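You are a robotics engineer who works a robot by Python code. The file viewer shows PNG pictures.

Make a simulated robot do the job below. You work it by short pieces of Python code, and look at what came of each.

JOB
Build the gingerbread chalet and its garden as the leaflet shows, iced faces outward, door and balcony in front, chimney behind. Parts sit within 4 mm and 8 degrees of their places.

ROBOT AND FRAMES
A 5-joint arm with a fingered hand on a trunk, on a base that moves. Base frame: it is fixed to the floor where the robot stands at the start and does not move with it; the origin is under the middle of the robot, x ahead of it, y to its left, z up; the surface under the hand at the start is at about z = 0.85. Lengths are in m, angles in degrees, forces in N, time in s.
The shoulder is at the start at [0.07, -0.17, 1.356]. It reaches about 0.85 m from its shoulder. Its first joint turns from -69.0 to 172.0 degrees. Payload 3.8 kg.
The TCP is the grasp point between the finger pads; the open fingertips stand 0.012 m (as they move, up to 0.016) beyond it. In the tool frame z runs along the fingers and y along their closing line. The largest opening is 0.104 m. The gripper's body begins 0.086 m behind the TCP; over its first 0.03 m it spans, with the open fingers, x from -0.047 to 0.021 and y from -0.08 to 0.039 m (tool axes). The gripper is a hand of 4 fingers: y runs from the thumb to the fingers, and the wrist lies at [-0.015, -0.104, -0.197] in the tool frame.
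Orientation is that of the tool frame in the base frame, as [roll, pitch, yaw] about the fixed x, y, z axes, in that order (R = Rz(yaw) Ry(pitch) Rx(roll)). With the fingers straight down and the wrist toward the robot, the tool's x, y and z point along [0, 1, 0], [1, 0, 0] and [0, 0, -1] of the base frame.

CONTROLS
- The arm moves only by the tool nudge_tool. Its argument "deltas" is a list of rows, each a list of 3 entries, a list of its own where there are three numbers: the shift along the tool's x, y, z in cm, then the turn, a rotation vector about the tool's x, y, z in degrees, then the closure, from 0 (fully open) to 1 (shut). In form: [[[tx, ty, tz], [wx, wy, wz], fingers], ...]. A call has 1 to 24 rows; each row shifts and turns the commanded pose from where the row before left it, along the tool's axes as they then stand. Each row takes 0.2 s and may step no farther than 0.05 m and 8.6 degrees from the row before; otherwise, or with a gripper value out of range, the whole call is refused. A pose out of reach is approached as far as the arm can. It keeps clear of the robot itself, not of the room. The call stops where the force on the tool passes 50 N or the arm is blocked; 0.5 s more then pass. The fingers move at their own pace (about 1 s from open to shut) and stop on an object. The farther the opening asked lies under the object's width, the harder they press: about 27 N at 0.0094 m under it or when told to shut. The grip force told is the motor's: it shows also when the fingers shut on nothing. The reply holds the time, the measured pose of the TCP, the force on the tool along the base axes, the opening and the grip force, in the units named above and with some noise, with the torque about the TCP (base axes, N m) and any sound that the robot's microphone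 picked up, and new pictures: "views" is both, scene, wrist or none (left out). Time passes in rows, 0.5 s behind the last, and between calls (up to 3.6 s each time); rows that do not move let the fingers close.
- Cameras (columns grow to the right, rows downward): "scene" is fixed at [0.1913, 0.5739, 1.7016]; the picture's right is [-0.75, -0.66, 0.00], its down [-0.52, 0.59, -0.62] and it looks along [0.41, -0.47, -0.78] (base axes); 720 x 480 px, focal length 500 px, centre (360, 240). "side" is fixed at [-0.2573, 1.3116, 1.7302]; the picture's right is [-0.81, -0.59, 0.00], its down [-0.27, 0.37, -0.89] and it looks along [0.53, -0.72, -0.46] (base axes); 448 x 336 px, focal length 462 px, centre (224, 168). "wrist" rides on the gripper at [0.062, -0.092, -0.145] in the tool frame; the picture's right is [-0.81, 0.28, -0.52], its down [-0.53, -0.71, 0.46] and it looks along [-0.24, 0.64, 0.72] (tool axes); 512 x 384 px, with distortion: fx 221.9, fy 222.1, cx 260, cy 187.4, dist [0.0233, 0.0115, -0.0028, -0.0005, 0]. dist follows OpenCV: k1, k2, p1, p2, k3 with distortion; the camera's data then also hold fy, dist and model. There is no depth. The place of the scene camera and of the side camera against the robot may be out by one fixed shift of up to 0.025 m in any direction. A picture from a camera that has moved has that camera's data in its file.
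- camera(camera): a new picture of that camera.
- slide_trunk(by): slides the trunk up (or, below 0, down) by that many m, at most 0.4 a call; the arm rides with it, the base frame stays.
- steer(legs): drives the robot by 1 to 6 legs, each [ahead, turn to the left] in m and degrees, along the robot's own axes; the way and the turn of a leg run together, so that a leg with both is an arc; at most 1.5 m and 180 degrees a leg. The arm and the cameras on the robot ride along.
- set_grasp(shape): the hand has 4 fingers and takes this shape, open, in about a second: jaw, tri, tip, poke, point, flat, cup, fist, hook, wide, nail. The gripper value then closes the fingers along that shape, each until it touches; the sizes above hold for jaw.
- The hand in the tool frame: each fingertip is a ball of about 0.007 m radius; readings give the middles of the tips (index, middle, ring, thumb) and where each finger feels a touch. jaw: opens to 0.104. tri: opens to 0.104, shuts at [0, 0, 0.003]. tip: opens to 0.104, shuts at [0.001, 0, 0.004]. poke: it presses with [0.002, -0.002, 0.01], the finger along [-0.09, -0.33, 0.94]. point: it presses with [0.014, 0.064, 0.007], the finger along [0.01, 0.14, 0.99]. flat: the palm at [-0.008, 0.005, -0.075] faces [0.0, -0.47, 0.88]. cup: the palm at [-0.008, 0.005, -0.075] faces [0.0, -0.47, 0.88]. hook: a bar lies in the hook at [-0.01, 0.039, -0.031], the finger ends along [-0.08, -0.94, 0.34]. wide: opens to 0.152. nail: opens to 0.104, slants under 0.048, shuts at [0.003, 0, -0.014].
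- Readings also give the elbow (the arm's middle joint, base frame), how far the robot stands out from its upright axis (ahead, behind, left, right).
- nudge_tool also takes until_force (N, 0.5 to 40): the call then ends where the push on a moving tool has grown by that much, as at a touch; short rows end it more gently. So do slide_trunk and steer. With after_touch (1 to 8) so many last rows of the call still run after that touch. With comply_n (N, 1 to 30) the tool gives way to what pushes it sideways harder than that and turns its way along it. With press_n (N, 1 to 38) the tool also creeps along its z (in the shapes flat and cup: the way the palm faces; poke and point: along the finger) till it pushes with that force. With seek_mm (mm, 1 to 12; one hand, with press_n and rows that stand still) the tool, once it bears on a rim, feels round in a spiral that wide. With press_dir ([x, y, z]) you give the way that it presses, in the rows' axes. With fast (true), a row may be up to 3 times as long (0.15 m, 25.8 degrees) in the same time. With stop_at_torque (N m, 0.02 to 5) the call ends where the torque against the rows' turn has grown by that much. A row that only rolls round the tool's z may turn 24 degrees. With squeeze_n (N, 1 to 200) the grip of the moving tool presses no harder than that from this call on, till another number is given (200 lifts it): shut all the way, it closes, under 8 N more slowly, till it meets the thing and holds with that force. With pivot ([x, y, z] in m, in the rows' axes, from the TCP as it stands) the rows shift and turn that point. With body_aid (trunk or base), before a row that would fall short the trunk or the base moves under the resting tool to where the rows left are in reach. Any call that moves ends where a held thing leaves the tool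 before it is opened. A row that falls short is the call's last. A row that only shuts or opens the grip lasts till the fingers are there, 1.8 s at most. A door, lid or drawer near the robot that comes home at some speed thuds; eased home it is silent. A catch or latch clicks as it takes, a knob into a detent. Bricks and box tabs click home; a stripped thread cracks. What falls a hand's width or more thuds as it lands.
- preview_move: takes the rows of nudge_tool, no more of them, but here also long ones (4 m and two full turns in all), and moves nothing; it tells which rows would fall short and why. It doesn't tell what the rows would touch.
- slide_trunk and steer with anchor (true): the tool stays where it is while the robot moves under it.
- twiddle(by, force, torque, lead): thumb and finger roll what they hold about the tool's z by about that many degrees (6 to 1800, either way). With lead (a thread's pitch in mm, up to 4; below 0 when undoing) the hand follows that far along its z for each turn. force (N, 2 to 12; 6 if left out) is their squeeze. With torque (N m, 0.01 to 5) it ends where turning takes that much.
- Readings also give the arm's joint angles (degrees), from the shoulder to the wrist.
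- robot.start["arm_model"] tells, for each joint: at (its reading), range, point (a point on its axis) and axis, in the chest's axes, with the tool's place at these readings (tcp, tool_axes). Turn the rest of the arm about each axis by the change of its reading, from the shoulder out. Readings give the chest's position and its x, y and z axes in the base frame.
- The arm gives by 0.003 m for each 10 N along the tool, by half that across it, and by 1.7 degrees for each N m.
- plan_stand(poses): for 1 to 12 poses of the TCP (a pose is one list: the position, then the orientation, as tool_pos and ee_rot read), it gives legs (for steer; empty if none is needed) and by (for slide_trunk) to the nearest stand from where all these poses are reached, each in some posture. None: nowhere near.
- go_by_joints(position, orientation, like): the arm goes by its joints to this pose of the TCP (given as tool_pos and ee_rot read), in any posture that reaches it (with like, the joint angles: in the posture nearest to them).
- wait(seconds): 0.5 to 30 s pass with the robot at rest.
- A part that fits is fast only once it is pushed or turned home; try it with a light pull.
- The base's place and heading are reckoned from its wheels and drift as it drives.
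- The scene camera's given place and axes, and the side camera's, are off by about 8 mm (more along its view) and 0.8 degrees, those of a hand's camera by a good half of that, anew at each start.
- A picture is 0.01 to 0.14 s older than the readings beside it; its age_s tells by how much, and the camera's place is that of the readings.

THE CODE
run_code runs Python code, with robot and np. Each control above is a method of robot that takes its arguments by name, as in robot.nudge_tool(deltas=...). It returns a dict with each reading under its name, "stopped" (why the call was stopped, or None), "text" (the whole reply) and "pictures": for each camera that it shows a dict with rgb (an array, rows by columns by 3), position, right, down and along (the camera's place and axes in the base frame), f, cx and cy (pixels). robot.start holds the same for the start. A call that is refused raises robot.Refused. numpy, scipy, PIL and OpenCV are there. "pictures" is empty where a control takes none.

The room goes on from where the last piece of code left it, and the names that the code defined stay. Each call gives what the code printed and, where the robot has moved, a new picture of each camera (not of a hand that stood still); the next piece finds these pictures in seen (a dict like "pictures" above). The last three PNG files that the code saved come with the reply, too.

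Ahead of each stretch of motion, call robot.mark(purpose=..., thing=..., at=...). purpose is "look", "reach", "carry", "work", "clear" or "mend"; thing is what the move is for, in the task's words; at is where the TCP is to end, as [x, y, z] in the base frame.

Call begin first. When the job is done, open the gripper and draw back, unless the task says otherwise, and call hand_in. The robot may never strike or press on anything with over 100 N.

Request:
begin()

```text
The code runs in /workdir/runs/start0.
clock: 0.0
tool_pos: [0.4988, -0.3237, 1.0282]
ee_rot: [180.0, 0.1, 90.0]
ft_force: [0.2, 0.9, -0.1]
moment: [-0.01, 0.03, 0.02]
finger_gap: 0.1035
grip_force: 0.0
shape: jaw
fingertips: [[0.0058, 0.0578, 0.0031], [-0.0113, 0.0587, 0.0043], [-0.0274, 0.0586, -0.001], [0.0001, -0.0588, 0.0018]]
joint angles: [-53.0, 137.1, 0.0, 114.6, 0.0, -24.6, 137.1]
elbow: [0.2863, -0.4046, 1.4828]
trunk travel left (down, up): [-0.808, 0.132]
robot x, y, heading: [0.0, 0.0005, 0.2]
stands out: [0.576, 0.272, 0.309, 0.476]
chest position: [0.0005, -0.0, 1.3555]
chest axes: [[1.0, 0.0, -0.0001], [0.0, 1.0, 0.0002], [0.0001, -0.0002, 1.0]]
at 0 s; pictures: scene, wrist, side
```

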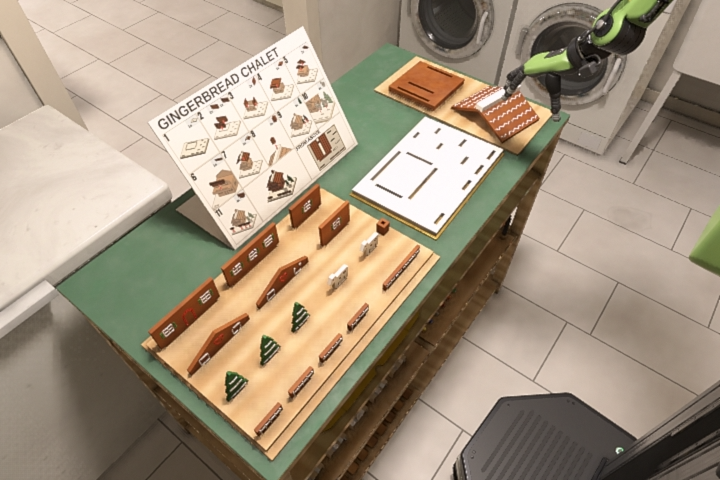

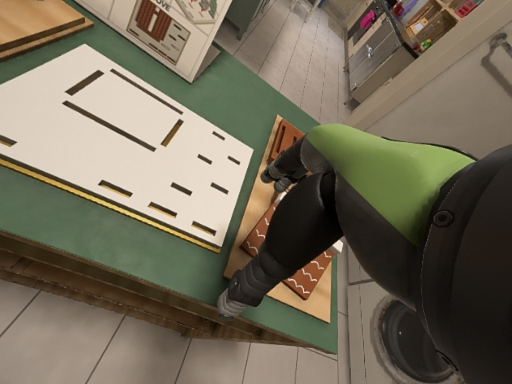

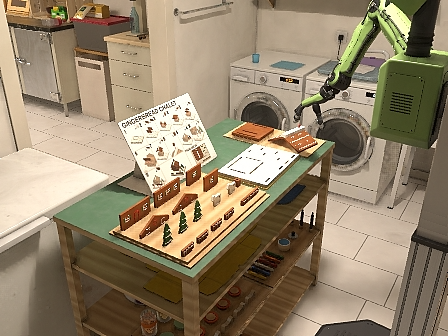

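```python
import numpy as np, cv2, os
from PIL import Image
print(os.getcwd())
s=robot.start
print({k:v for k,v in s.items() if k not in('pictures','text')})
for k,p in s['pictures'].items():
    print(k,{a:(b if a!='rgb' else b.shape) for a,b in p.items()})
def crop(img,box,sc,name):
    im=Image.fromarray(img).crop(box)
    im=im.resize((int(im.width*sc),int(im.height*sc)),Image.LANCZOS); im.save(name)
sc=s['pictures']['scene']['rgb']
crop(sc,(140,15,370,260),5,'a.png')
crop(sc,(130,170,450,470),4,'b.png')
crop(sc,(340,40,580,250),5,'c.png')
```

```text
/workdir/runs/start0
{'stopped': None, 'clock': 0.0, 'tool_pos': [0.4988, -0.3237, 1.0282], 'ee_rot': [180.0, 0.1, 90.0], 'ft_force': [0.2, 0.9, -0.1], 'moment': [-0.01, 0.03, 0.02], 'finger_gap': 0.1035, 'grip_force': 0.0, 'shape': 'jaw', 'fingertips': [[0.0058, 0.0578, 0.0031], [-0.0113, 0.0587, 0.0043], [-0.0274, 0.0586, -0.001], [0.0001, -0.0588, 0.0018]], 'joint angles': [-53.0, 137.1, 0.0, 114.6, 0.0, -24.6, 137.1], 'elbow': [0.2863, -0.4046, 1.4828], 'trunk travel left (down, up)': [-0.808, 0.132], 'robot x, y, heading': [0.0, 0.0005, 0.2], 'stands out': [0.576, 0.272, 0.309, 0.476], 'chest position': [0.0005, -0.0, 1.3555], 'chest axes': [[1.0, 0.0, -0.0001], [0.0, 1.0, 0.0002], [0.0001, -0.0002, 1.0]], 'arm_model': {'at': [-53.0, 137.12, 0.0, 114.62, 0.0, -24.6, 137.11], 'range': [[-66.0, 170.0], [-23.0, 147.0], [0.0, 0.0], [2.0, 144.0], [0.0, 0.0], [-115.0, 115.0], [-172.0, 172.0]], 'point': [[0.0699, -0.1001, 0.0001], [0.0699, -0.1693, 0.0001], [0.1295, -0.2386, 0.045], [0.2864, -0.4003, 0.1262], [0.3372, -0.3929, 0.0457], [0.3957, -0.3383, -0.1296], [0.4288, -0.3383, -0.1736]], 'axis': [[0.0, -1.0, 0.0002], [-0.6019, 0.0002, 0.7986], [0.0, 0.0, 0.0], [0.5435, 0.7328, 0.4094], [0.0, 0.0, 0.0], [0.5435, 0.7328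, 0.4094], [0.6018, 0.0, -0.7987]], 'slides': [False, False, False, False, False, False, False], 'tcp': [0.5001, -0.3234, -0.3269], 'tool_axes': [[-0.0001, 1.0, -0.0002], [1.0, 0.0001, -0.0001], [-0.0001, -0.0002, -1.0]]}}
scene {'position': array([0.1913, 0.5739, 1.7016]), 'right': array([-0.7479, -0.6638,  0.    ]), 'down': array([-0.5192,  0.5851, -0.6229]), 'along': array([ 0.4135, -0.4659, -0.7823]), 'f': 499.5, 'cx': 360.0, 'cy': 240.0, 'age_s': 0.094, 'rgb': (480, 720, 3)}
wrist {'position': array([ 0.4099, -0.2618,  1.1751]), 'right': array([ 0.2763, -0.8094,  0.5182]), 'down': array([-0.7127, -0.5342, -0.4546]), 'along': array([ 0.6448, -0.2437, -0.7245]), 'f': 221.9, 'cx': 260.0, 'cy': 187.4, 'fy': 222.1, 'dist': array([ 0.0233,  0.0115, -0.0028, -0.0005,  0.    ]), 'model': 'radial', 'age_s': 0.024, 'rgb': (384, 512, 3)}
side {'position': array([-0.2573,  1.3116,  1.7302]), 'right': array([-0.8073, -0.5902,  0.    ]), 'down': array([-0.2689,  0.3678, -0.8902]), 'along': array([ 0.5253, -0.7186, -0.4557]), 'f': 461.6, 'cx': 224.0, 'cy': 168.0, 'age_s': 0.116, 'rgb': (336, 448, 3)}
at 0 s; pictures: a.png, b.png, c.png
```

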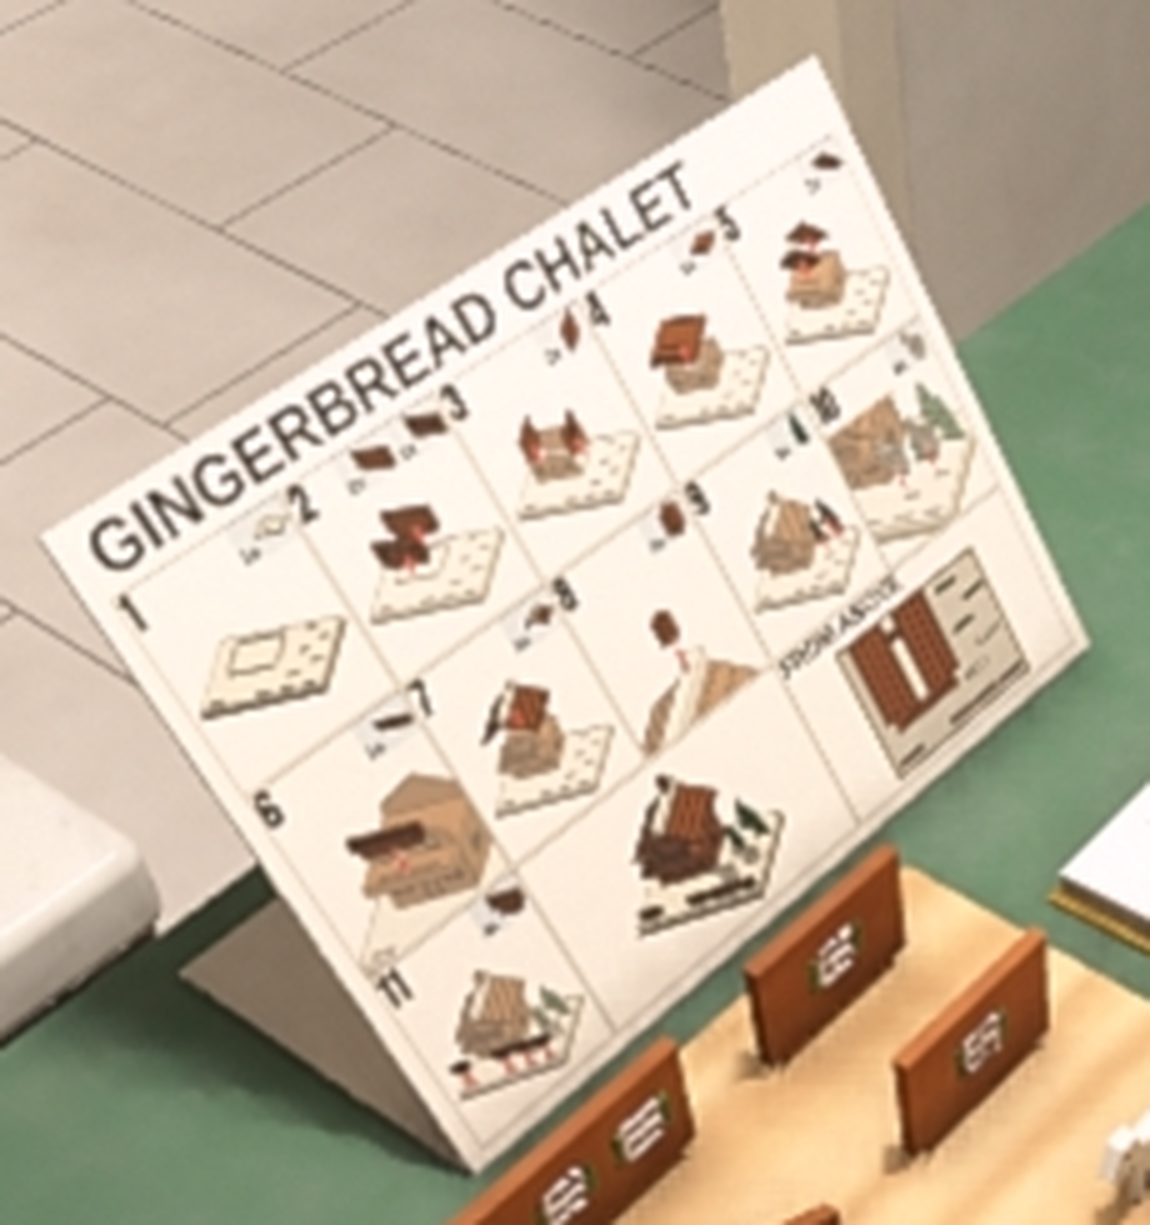

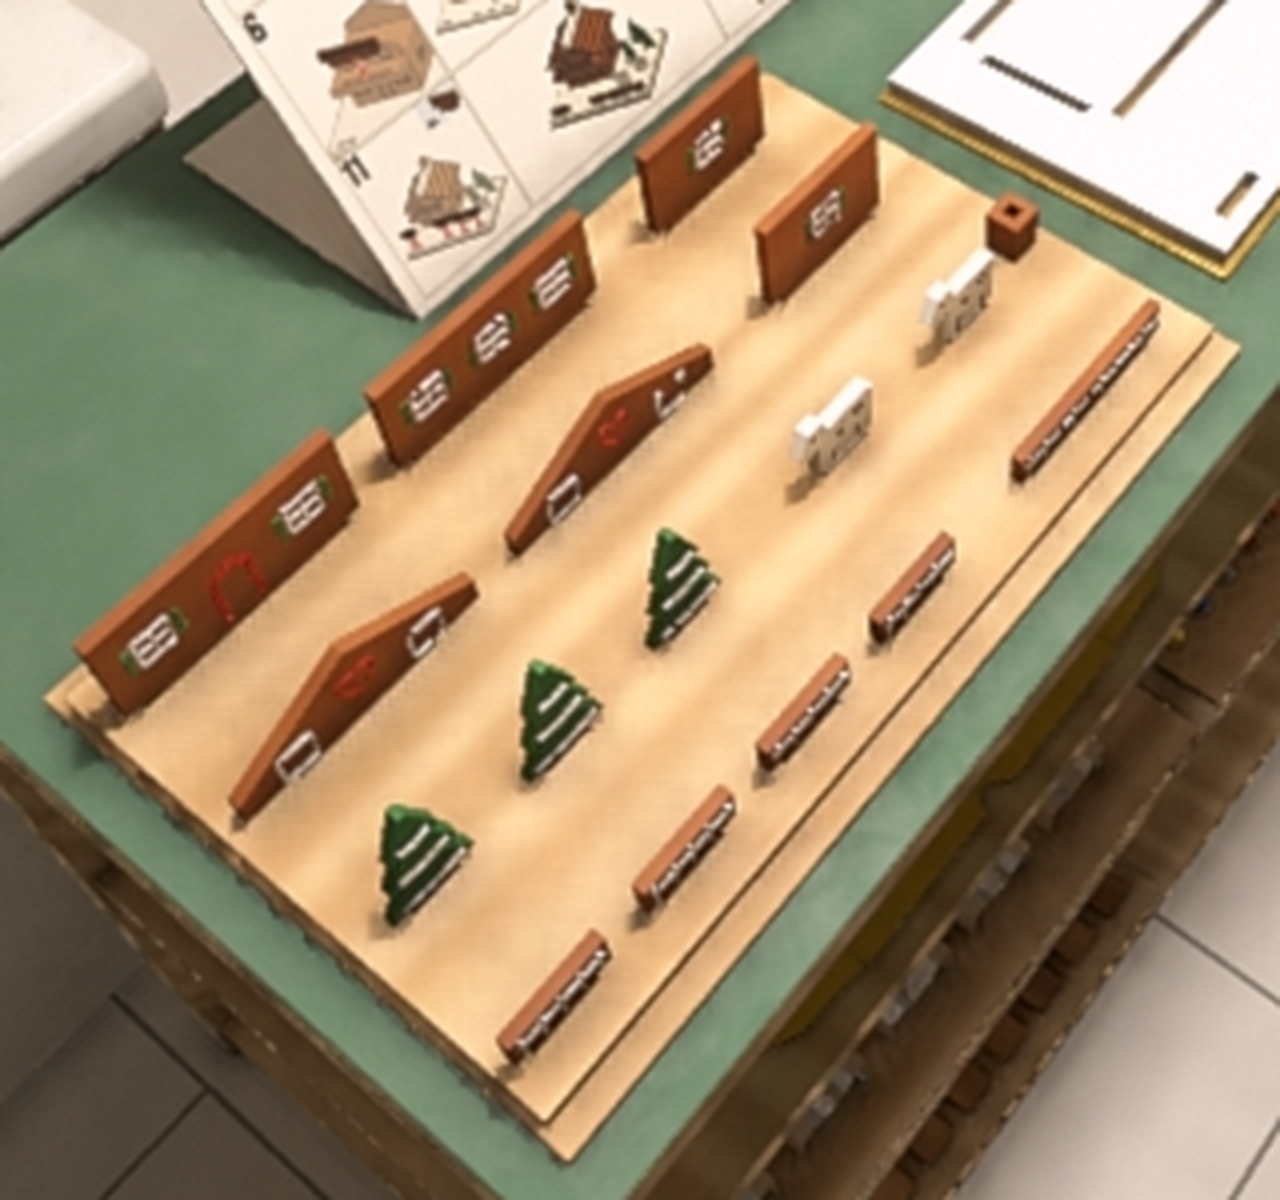

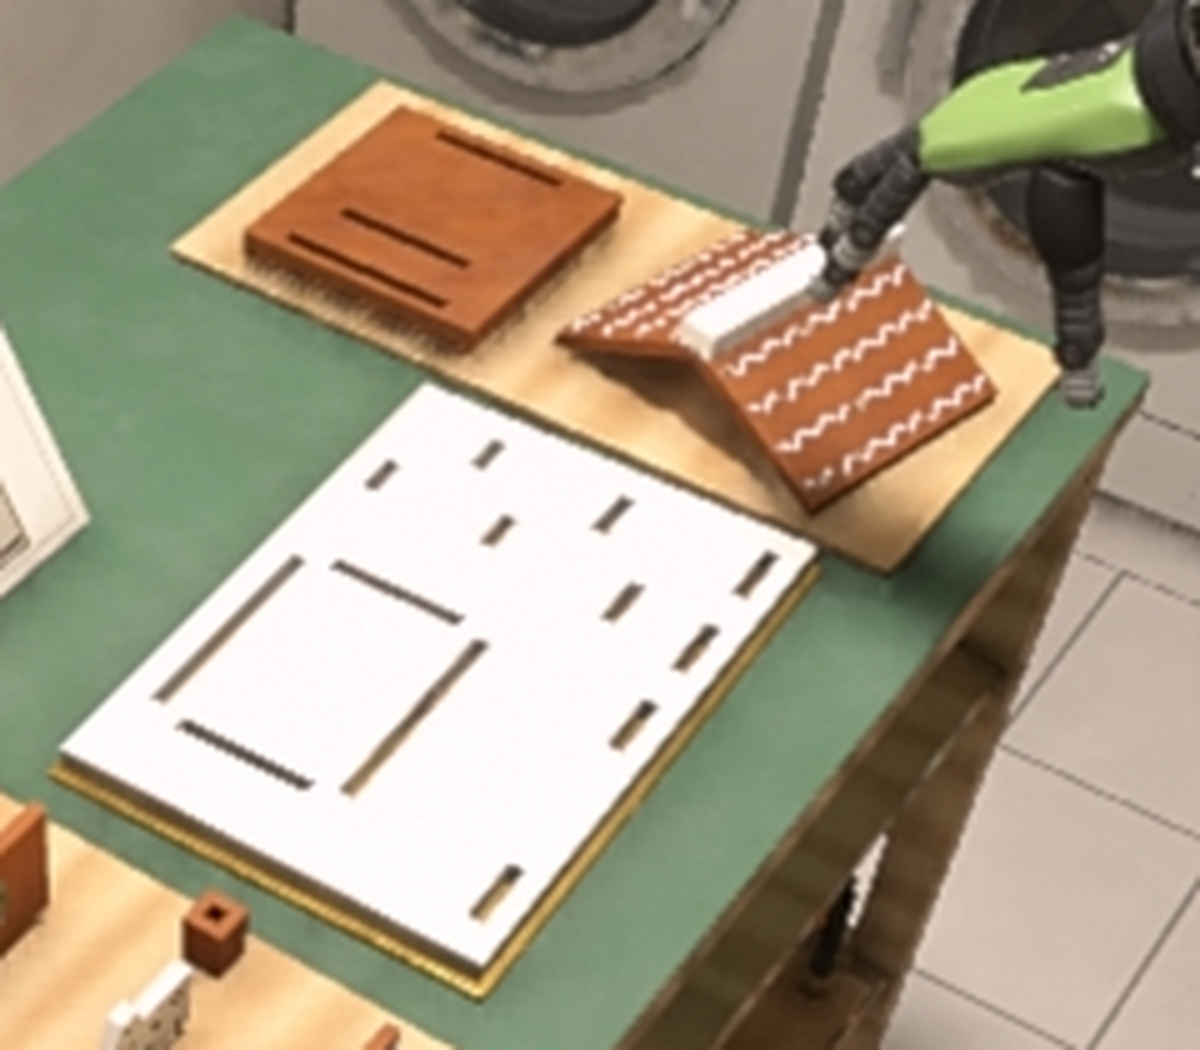

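```python
import time, datetime
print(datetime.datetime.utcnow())
def avg(cam,n=6):
    ps=[robot.camera(camera=cam)['pictures'][cam] for _ in range(n)]
    p=dict(ps[-1]); p['rgb']=np.mean([q['rgb'].astype(float) for q in ps],0).round().astype(np.uint8)
    print(cam,'noise',np.std(ps[0]['rgb'].astype(float)-ps[1]['rgb']))
    return p
S0=avg('scene',8); D0=avg('side',8); W0=avg('wrist',8)
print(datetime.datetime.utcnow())
src=np.float32([[140+40/5,15+540/5],[140+815/5,15+55/5],[140+1090/5,15+645/5],[140+478/5,15+1172/5]])-0.5
dst=np.float32([[0,0],[1500,0],[1500,1150],[0,1150]])
H=cv2.getPerspectiveTransform(src,dst)
L=cv2.warpPerspective(S0['rgb'],H,(1500,1150),flags=cv2.INTER_LANCZOS4)
Image.fromarray(L).save('a.png')
crop(W0['rgb'],(0,0,512,384),3,'b.png')
crop(D0['rgb'],(90,80,350,290),5,'c.png')
```

```text
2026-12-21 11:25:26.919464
scene noise 1.075689075061294
side noise 1.081932142496149
wrist noise 2.9080134519375886
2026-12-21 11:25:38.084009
at 0 s; pictures: a.png, b.png, c.png
```

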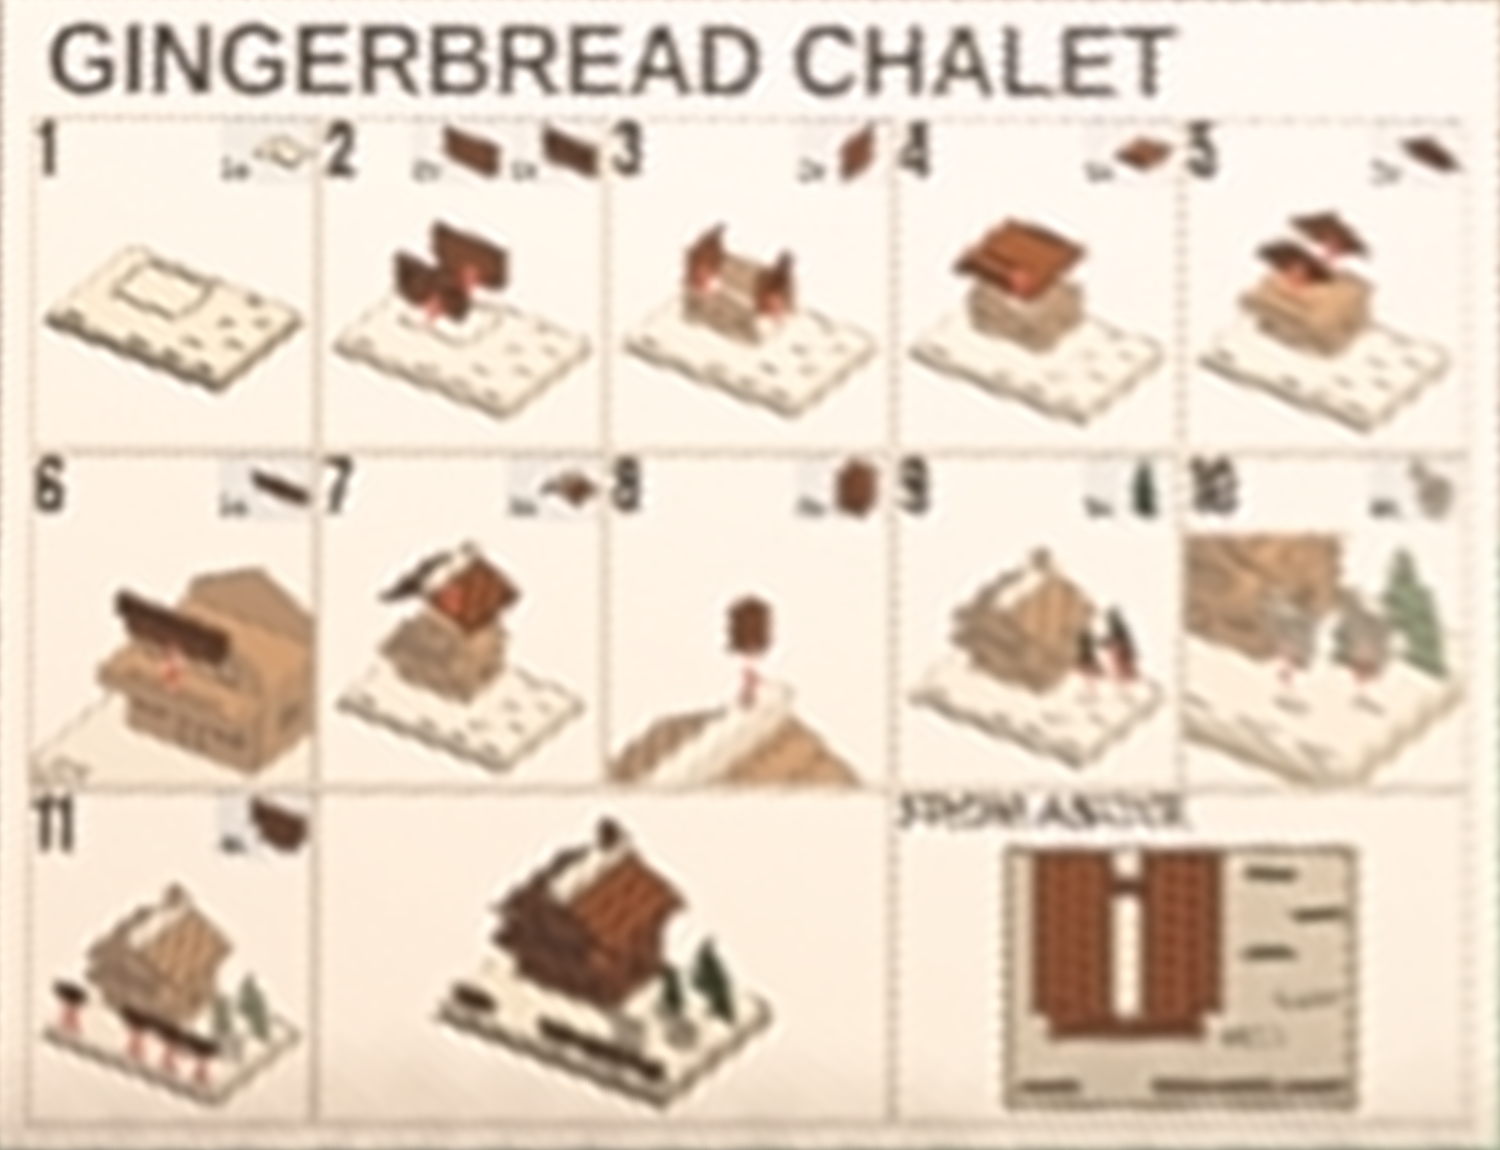

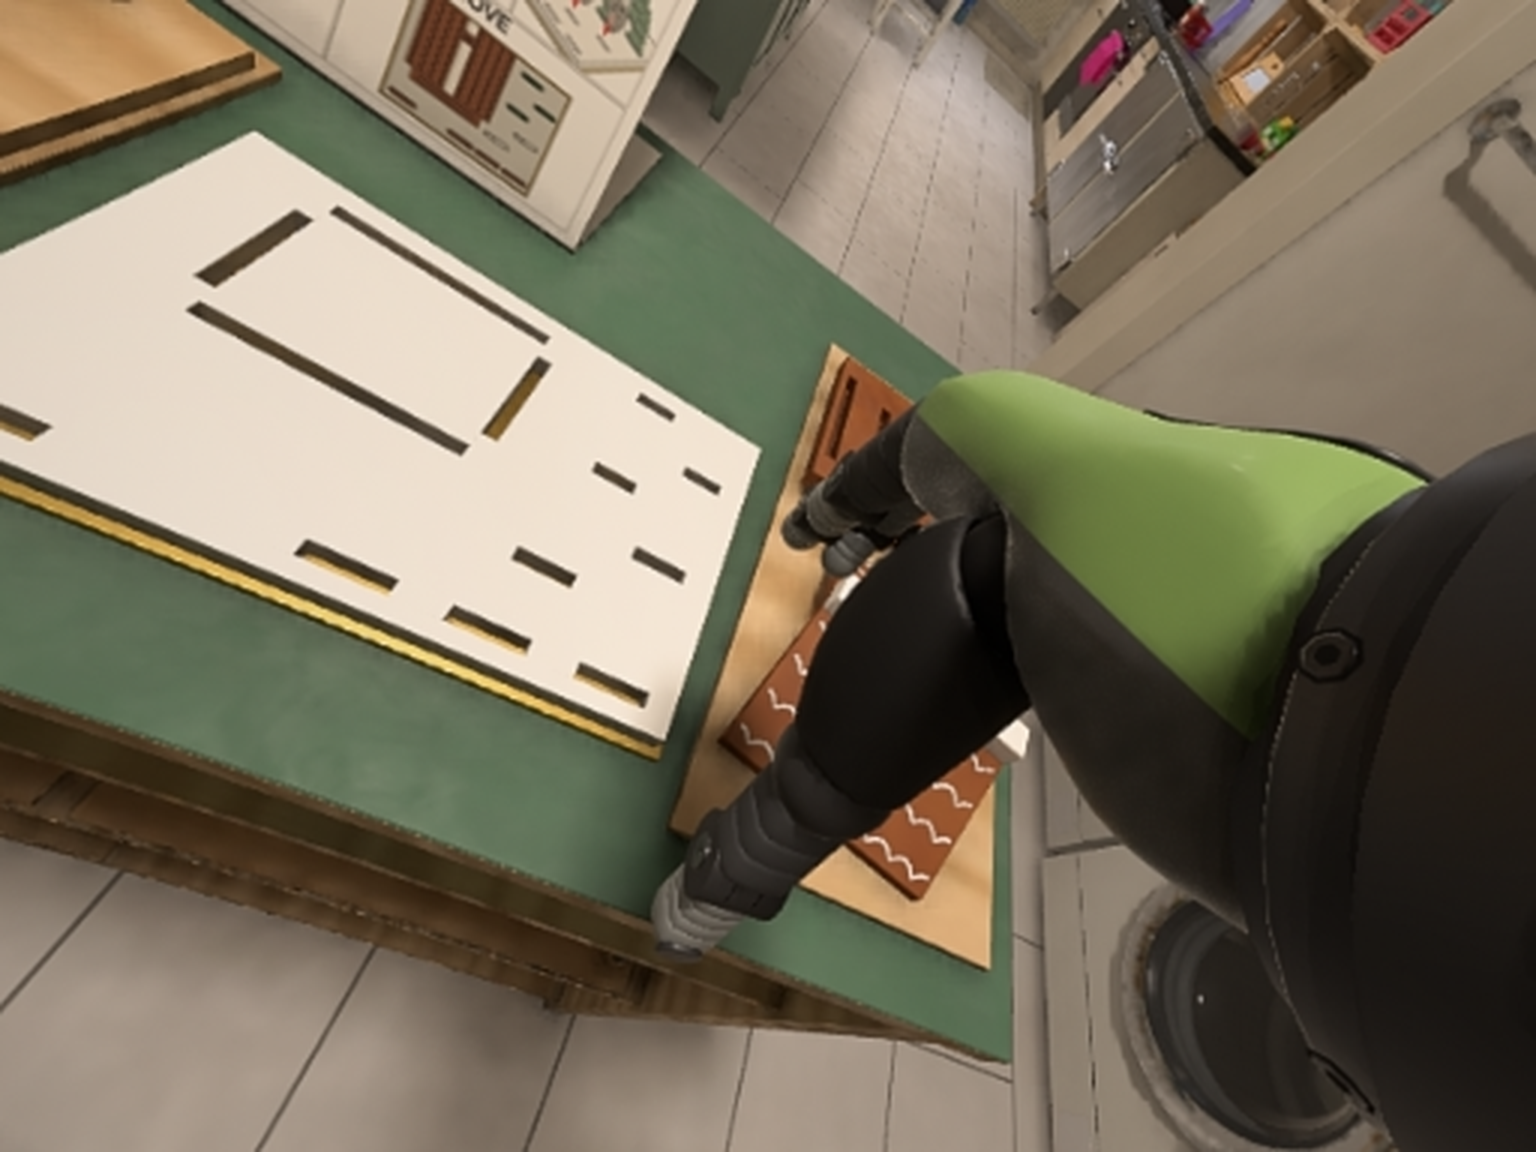

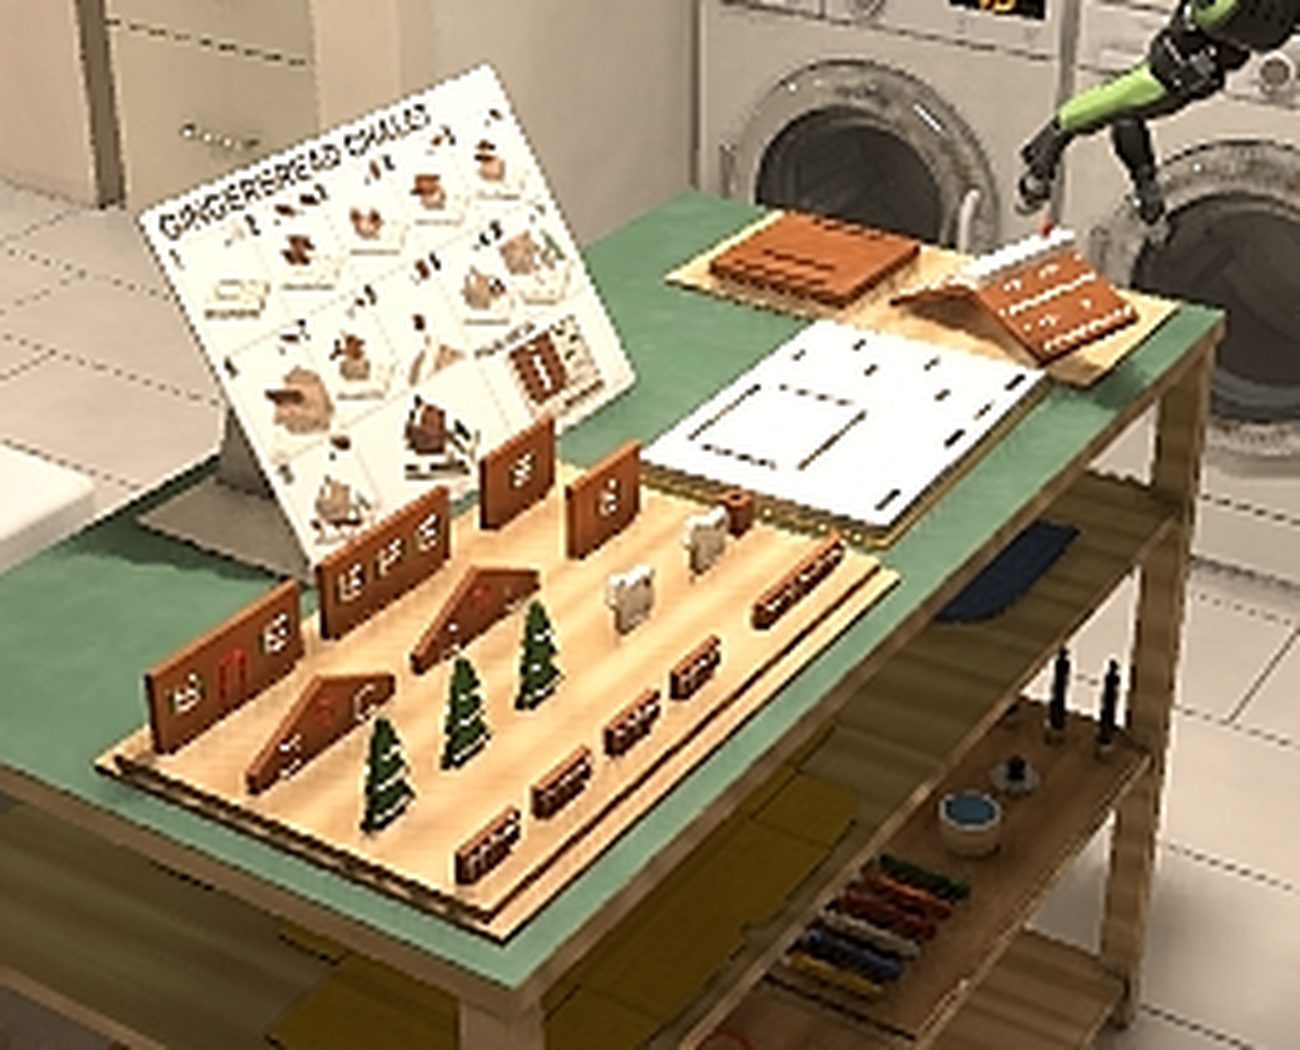

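```python
from scipy.spatial.transform import Rotation as Rot
from scipy.optimize import least_squares
np.set_printoptions(precision=4,suppress=True,linewidth=160)
def camR(p): 
    R=np.array([p['right'],p['down'],p['along']],float); U,_,V=np.linalg.svd(R); return U@V
def proj(p,X):
    X=np.atleast_2d(np.asarray(X,float)); c=(X-p['position'])@camR(p).T
    x=c[:,0]/c[:,2]; y=c[:,1]/c[:,2]
    if 'dist' in p:
        k1,k2,p1,p2,k3=p['dist']; r2=x*x+y*y; f=1+k1*r2+k2*r2*r2+k3*r2**3
        x,y=x*f+2*p1*x*y+p2*(r2+2*x*x), y*f+p1*(r2+2*y*y)+2*p2*x*y
    return np.stack([p['f']*x+p['cx'],p.get('fy',p['f'])*y+p['cy']],1)
def ray(p,uv):
    uv=np.atleast_2d(np.asarray(uv,float))
    K=np.array([[p['f'],0,p['cx']],[0,p.get('fy',p['f']),p['cy']],[0,0,1]])
    n=cv2.undistortPointsIter(uv.reshape(-1,1,2),K,np.array(p.get('dist',np.zeros(5)),float),None,None,(3,50,1e-9)).reshape(-1,2)
    d=np.c_[n,np.ones(len(n))]@camR(p); return d/np.linalg.norm(d,axis=1,keepdims=True)
def onz(p,uv,z):
    d=ray(p,uv); t=(z-p['position'][2])/d[:,2]; return p['position']+d*t[:,None]
def tri(obs):
    A=np.zeros((3,3));b=np.zeros(3)
    for p,uv in obs:
        d=ray(p,uv)[0]; M=np.eye(3)-np.outer(d,d); A+=M; b+=M@p['position']
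    X=np.linalg.solve(A,b); return X,[float(np.linalg.norm(proj(p,X)[0]-uv)) for p,uv in obs]
# pixel convention: continuous coordinates, pixel i covers [i,i+1)
def planeview(p,O,ex,ey,w,h,res):
    nu,nv=int(round(w/res)),int(round(h/res))
    u,v=np.meshgrid((np.arange(nu)+.5)*res,(np.arange(nv)+.5)*res)
    X=np.asarray(O)+u.reshape(-1,1)*np.asarray(ex)+v.reshape(-1,1)*np.asarray(ey)
    uv=(proj(p,X)-0.5).astype(np.float32).reshape(nv,nu,2)
    return cv2.remap(p['rgb'],uv[...,0],uv[...,1],cv2.INTER_CUBIC)
def topview(p,z,x0,x1,y0,y1,res=0.001,grid=0.05):
    im=planeview(p,[x1,y1,z],[0,-1,0],[-1,0,0],y1-y0,x1-x0,res).copy()
    if grid:
        for x in np.arange(np.ceil(x0/grid)*grid,x1,grid):
            v=int((x1-x)/res); cv2.line(im,(0,v),(12,v),(0,0,255),1); cv2.putText(im,'%.2f'%x,(14,v+4),0,0.4,(0,0,255),1)
            for y in np.arange(np.ceil(y0/grid)*grid,y1,grid):
                cv2.drawMarker(im,(int((y1-y)/res),v),(0,0,255),cv2.MARKER_CROSS,5)
        for y in np.arange(np.ceil(y0/grid)*grid,y1,grid):
            u=int((y1-y)/res); cv2.putText(im,'%.2f'%y,(u-15,12),0,0.4,(0,0,255),1)
    return im
Image.fromarray(topview(S0,0.865,0.3,1.0,-0.55,0.7,0.0008)).save('a.png')
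Image.fromarray(topview(W0,0.865,0.35,0.9,-0.5,0.2,0.0006)).save('b.png')
def cpt(x,y): return (340+x/5,40+y/5)
def wpt(x,y): return (x/3,y/3)
def dpt(x,y): return (90+x/5,80+y/5)
for a,b,c in [((428,380),(762,450),(820,320)),((820,545),(668,738),(1045,375)),((58,748),(253,130),(640,455))]:
    print(tri([(S0,cpt(*a)),(W0,wpt(*b))]),tri([(S0,cpt(*a)),(D0,dpt(*c))]))
```

```text
(array([ 0.7584, -0.3245,  0.8836]), [4.119918598356719, 5.168843809769305]) (array([ 0.8088, -0.3924,  0.832 ]), [0.8738725416221923, 0.5087651340332039])
(array([ 0.5347, -0.3347,  0.904 ]), [2.076820839161288, 3.9070633246780577]) (array([ 0.5755, -0.4123,  0.8336]), [2.5764396074129126, 1.4389879236997072])
(array([ 0.7305, -0.0093,  0.8788]), [3.0167278502041635, 4.404876406079982]) (array([ 0.7531, -0.0292,  0.8571]), [0.06605580590597912, 0.03784030704626593])
at 0 s; pictures: a.png, b.png
```

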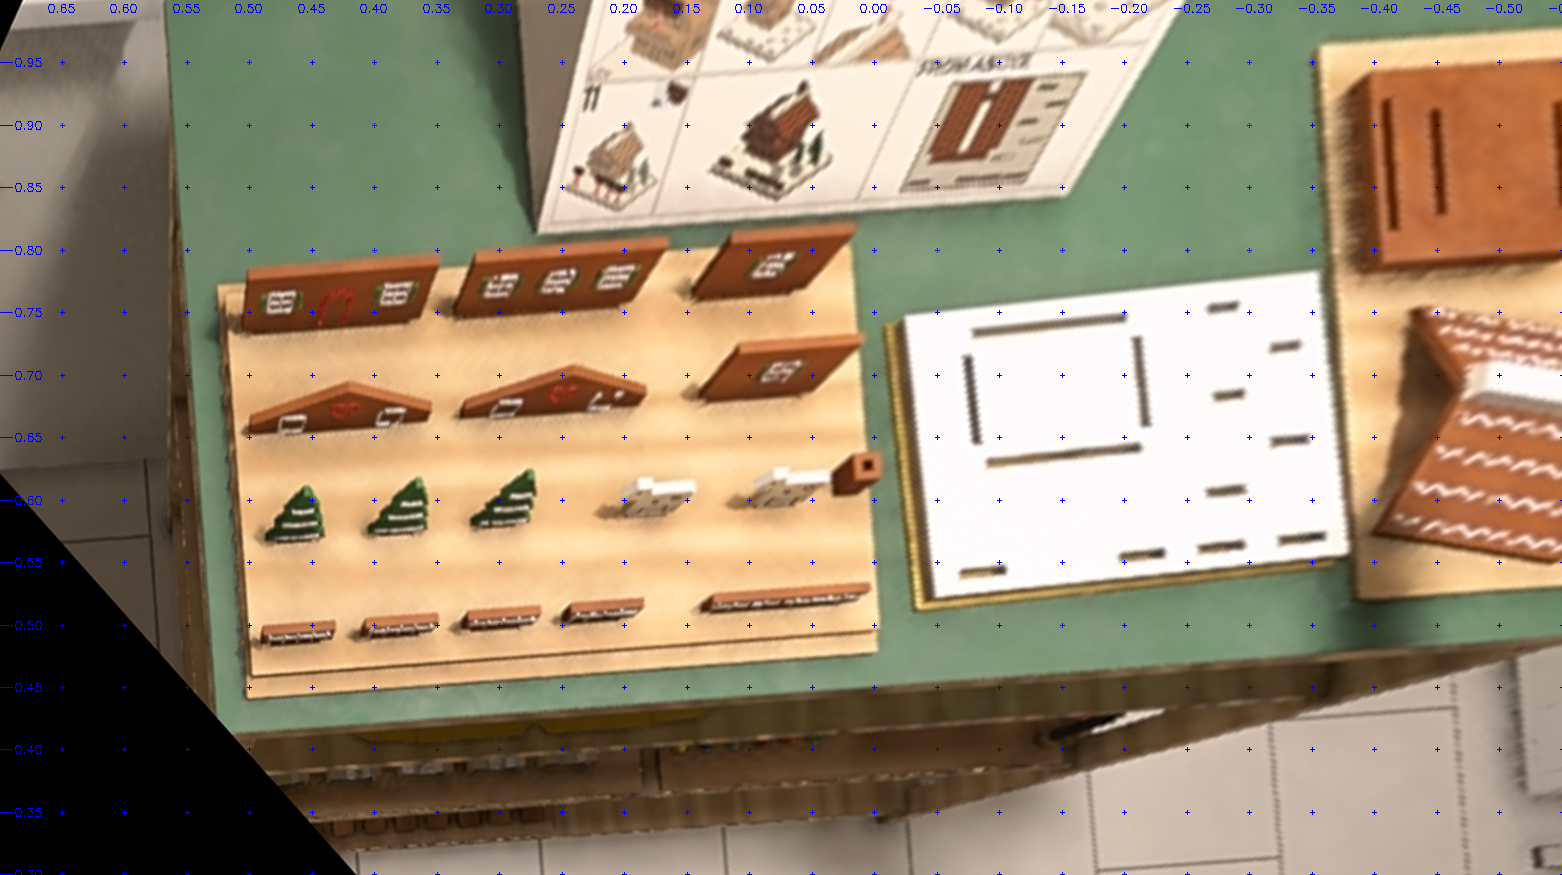

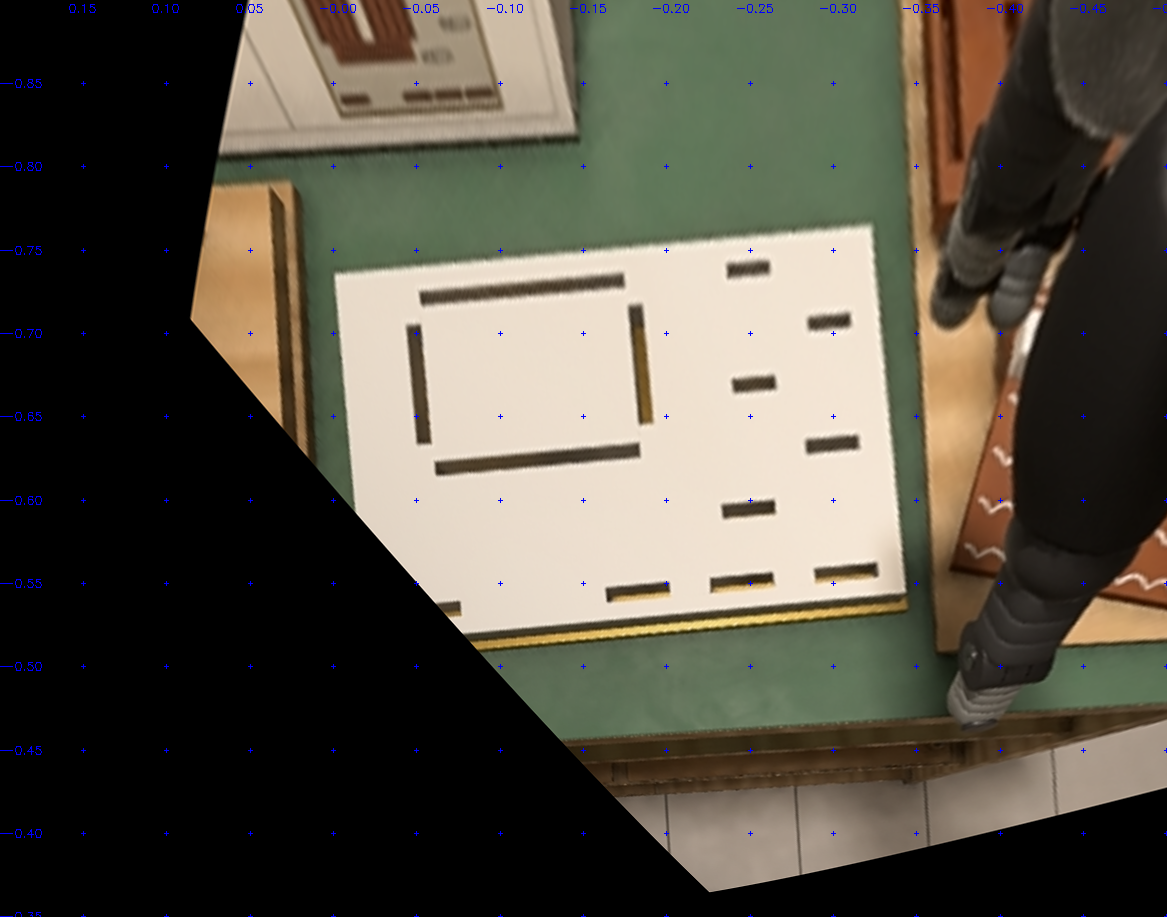

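```python
am=robot.start['arm_model']
JI=[0,1,3,5,6]
AT=np.array(am['at'])[JI]; RNG=np.array(am['range'])[JI]; PT=np.array(am['point'])[JI]; AX=np.array(am['axis'])[JI]; AX/=np.linalg.norm(AX,axis=1,keepdims=True)
TCP0=np.array(am['tcp']); R0=np.array(am['tool_axes']).T
def rotm(a,t):
    K=np.array([[0,-a[2],a[1]],[a[2],0,-a[0]],[-a[1],a[0],0]]); return np.eye(3)+np.sin(t)*K+(1-np.cos(t))*K@K
def fk(q,full=False):
    R=np.eye(3);t=np.zeros(3);pts=[]
    for i in range(5):
        pts.append(R@PT[i]+t)
        Ri=rotm(AX[i],np.radians(q[i]-AT[i])); ti=PT[i]-Ri@PT[i]
        t=R@ti+t; R=R@Ri
    if full: return R@TCP0+t,R@R0,np.array(pts)
    return R@TCP0+t,R@R0
def E(r): return Rot.from_euler('xyz',r,degrees=True).as_matrix()
def down(yaw): return E([180,0,yaw])
def ik(xy,R,q0):
    def f(q):
        p,Rq=fk(q); return np.r_[(p[:2]-xy[:2])*100,Rot.from_matrix(Rq@R.T).as_rotvec()*30]
    r=least_squares(f,np.clip(q0,RNG[:,0]+1e-3,RNG[:,1]-1e-3),bounds=(RNG[:,0],RNG[:,1]),max_nfev=60)
    return r.x,np.linalg.norm(r.fun),fk(r.x)[0][2]
for d in ([0,0,5],[0,0,10],[0,0,-5],[5,0,0],[20,0,0],[40,0,0],[0,5,0],[0,15,0],[0,-10,0]):
    r=robot.preview_move(deltas=[[d,[0,0,0],0]]); print(d,r['text'])
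print({k:v for k,v in r.items() if k!='text'})
```

```text
[0, 0, 5] would fall short: row 1 (row 1: the arm can't take that pose from this posture; short by 0.047 m and 0.0 degrees; the last pose is in reach with the trunk moved by -0.05 m; with body_aid the robot looks for a place from which the rows are in reach)
fingertips at the last pose, as now bent (base frame): [[0.558, -0.318, 0.976], [0.559, -0.335, 0.975], [0.559, -0.352, 0.979], [0.441, -0.324, 0.977]]
[0, 0, 10] would fall short: row 1 (row 1: the arm can't take that pose from this posture; short by 0.097 m and 0.0 degrees; the last pose is in reach with the trunk moved by -0.1 m; with body_aid the robot looks for a place from which the rows are in reach)
fingertips at the last pose, as now bent (base frame): [[0.558, -0.318, 0.926], [0.559, -0.335, 0.925], [0.559, -0.352, 0.929], [0.441, -0.324, 0.927]]
[0, 0, -5] would fall short: row 1 (row 1: the arm can't take that pose from this posture; short by 0.048 m and 0.0 degrees; the last pose is in reach with the trunk moved by 0.05 m; with body_aid the robot looks for a place from which the rows are in reach)
fingertips at the last pose, as now bent (base frame): [[0.558, -0.318, 1.076], [0.559, -0.335, 1.075], [0.559, -0.352, 1.079], [0.441, -0.324, 1.077]]
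[5, 0, 0] would fall short: row 1 (row 1: joint 2 at its end (1 is at the shoulder); short by 0.013 m and 1.0 degrees; no clear posture reaches the last pose from here; with body_aid the robot looks for a place from which the rows are in reach)
fingertips at the last pose, as now bent (base frame): [[0.558, -0.268, 1.026], [0.559, -0.285, 1.025], [0.559, -0.302, 1.029], [0.441, -0.274, 1.027]]
[20, 0, 0] would fall short: row 1 (row 1: joint 2 at its end (1 is at the shoulder); short by 0.163 m and 1.0 degrees; no clear posture reaches the last pose from here; with body_aid the robot looks for a place from which the rows are in reach)
fingertips at the last pose, as now bent (base frame): [[0.558, -0.118, 1.026], [0.559, -0.135, 1.025], [0.559, -0.152, 1.029], [0.441, -0.124, 1.027]]
[40, 0, 0] would fall short: row 1 (row 1: joint 2 at its end (1 is at the shoulder); short by 0.363 m and 1.0 degrees; no clear posture reaches the last pose from here; with body_aid the robot looks for a place from which the rows are in reach)
fingertips at the last pose, as now bent (base frame): [[0.558, 0.082, 1.026], [0.559, 0.065, 1.025], [0.559, 0.048, 1.029], [0.441, 0.076, 1.027]]
[0, 5, 0] would fall short: row 1 (row 1: the arm can't take that pose from this posture; short by 0.041 m and 0.0 degrees; no clear posture reaches the last pose from here; with body_aid the robot looks for a place from which the rows are in reach)
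fingertips at the last pose, as now bent (base frame): [[0.608, -0.318, 1.026], [0.609, -0.335, 1.025], [0.609, -0.352, 1.029], [0.491, -0.324, 1.027]]
[0, 15, 0] would fall short: row 1 (row 1: the arm can't take that pose from this posture; short by 0.141 m and 0.0 degrees; the last pose is in reach with the trunk moved by -0.5 m; with body_aid the robot looks for a place from which the rows are in reach)
fingertips at the last pose, as now bent (base frame): [[0.708, -0.318, 1.026], [0.709, -0.335, 1.025], [0.709, -0.352, 1.029], [0.591, -0.324, 1.027]]
[0, -10, 0] would fall short: row 1 (row 1: the arm can't take that pose from this posture; short by 0.091 m and 0.0 degrees; no clear posture reaches the last pose from here; it does with the base -0.1 m ahead and 0.0 to the left; with body_aid the robot looks for a place from which the rows are in reach)
fingertips at the last pose, as now bent (base frame): [[0.458, -0.318, 1.026], [0.459, -0.335, 1.025], [0.459, -0.352, 1.029], [0.341, -0.324, 1.027]]
{'stopped': None, 'would fall short': "row 1 (row 1: the arm can't take that pose from this posture; short by 0.091 m and 0.0 degrees; no clear posture reaches the last pose from here; it does with the base -0.1 m ahead and 0.0 to the left; with body_aid the robot looks for a place from which the rows are in reach)", 'fingertips at the last pose, as now bent (base frame)': [[0.458, -0.318, 1.026], [0.459, -0.335, 1.025], [0.459, -0.352, 1.029], [0.341, -0.324, 1.027]], 'pictures': {}}
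at 0 s; pictures: scene, wrist, side
```

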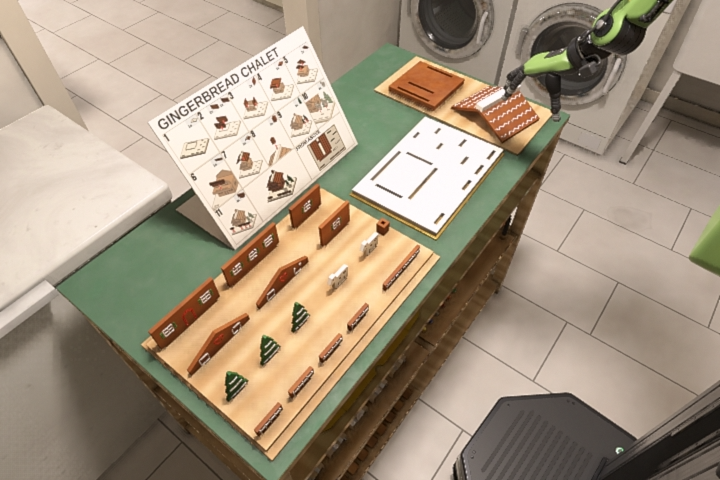

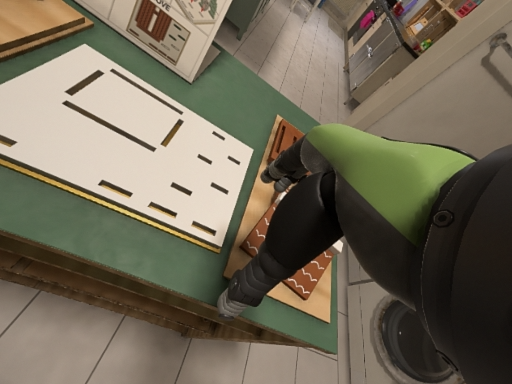

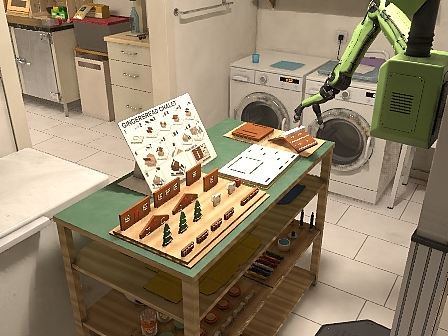

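```python
try:
    import matplotlib; matplotlib.use('Agg'); import matplotlib.pyplot as plt; print('mpl ok')
except Exception as e: print(e)
aT=R0.T@AX[4]
print('roll axis in tool',aT)
def wrap(a): return (a+180)%360-180
def family(R,step=3.,s4=4.):
    a=R@aT; out=[]
    cands=[]
    # n(j1,j2).a=0
    for j1 in np.arange(RNG[0,0],RNG[0,1]+.1,step):
        R1=rotm(AX[0],np.radians(j1-AT[0])); b=R1.T@a
        c=AX[2]@b; s=np.cross(AX[1],AX[2])@b
        t=np.degrees(np.arctan2(-c,s))
        for tt in (t,t+180,t-180):
            j2=AT[1]+tt
            if RNG[1,0]<=j2<=RNG[1,1]: cands.append((j1,j2))
    for j2 in np.arange(RNG[1,0],RNG[1,1]+.1,step):
        n=rotm(AX[1],np.radians(j2-AT[1]))@AX[2]
        k=(n@AX[0])*(a@AX[0]); c=n@a-k; s=np.cross(AX[0],n)@a; m=np.hypot(c,s)
        if m<abs(k) or m<1e-6: continue
        for sg in(1,-1):
            j1=wrap(AT[0]+np.degrees(np.arctan2(s,c)+sg*np.arccos(-k/m)))
            if RNG[0,0]<=j1<=RNG[0,1]: cands.append((j1,j2))
    for j1,j2 in cands:
        R12=rotm(AX[0],np.radians(j1-AT[0]))@rotm(AX[1],np.radians(j2-AT[1])); b=R12.T@a
        t=np.degrees(np.arctan2(np.cross(AX[4],b)@AX[2],AX[4]@b))
        Rr=(R12@rotm(AX[2],np.radians(t))).T@R@R0.T
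        j7=wrap(AT[4]+np.degrees(Rot.from_matrix(Rr).as_rotvec()@AX[4]))
        if not RNG[4,0]<=j7<=RNG[4,1]: continue
        for j4 in np.arange(RNG[2,0],RNG[2,1]+.1,s4):
            j6=wrap(AT[3]+t-(j4-AT[2]))
            if RNG[3,0]<=j6<=RNG[3,1]:
                q=[j1,j2,j4,j6,j7]; p,_=fk(q); out.append(np.r_[q,p])
    return np.array(out)
yaws=[185,160,135,115,100,95,90,85,70,45,20,0]
FAM={y:family(down(y)) for y in yaws}
def plotfam(F,title,W=400):
    im=np.full((W,W,3),255,np.uint8); sc=W/1.6
    def px(x,y): return (int((0.6-y)*sc),int((1.0-x)*sc))
    for g in np.arange(-1,1.01,.2):
        cv2.line(im,px(g,-1),px(g,1),(220,220,220) if abs(g)>.01 else (0,0,0)); cv2.line(im,px(-1,g),px(1,g),(220,220,220) if abs(g)>.01 else (0,0,0))
    for r in F[np.argsort(-F[:,7])]:
        if r[7]<-0.62: continue
        c=cv2.applyColorMap(np.uint8([[np.clip((r[7]+0.62)/0.8*255,0,255)]]),cv2.COLORMAP_JET)[0,0][::-1]
        cv2.circle(im,px(r[5],r[6]),1,tuple(int(v) for v in c),-1)
    cv2.putText(im,title,(5,15),0,.5,(0,0,0)); return im
ims=[plotfam(FAM[y],str(y)) for y in yaws]
Image.fromarray(np.vstack([np.hstack(ims[i:i+4]) for i in(0,4,8)])).save('a.png')
```

```text
No module named 'matplotlib'
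roll axis in tool [0.0001 0.6019 0.7986]
at 0 s; pictures: a.png
```

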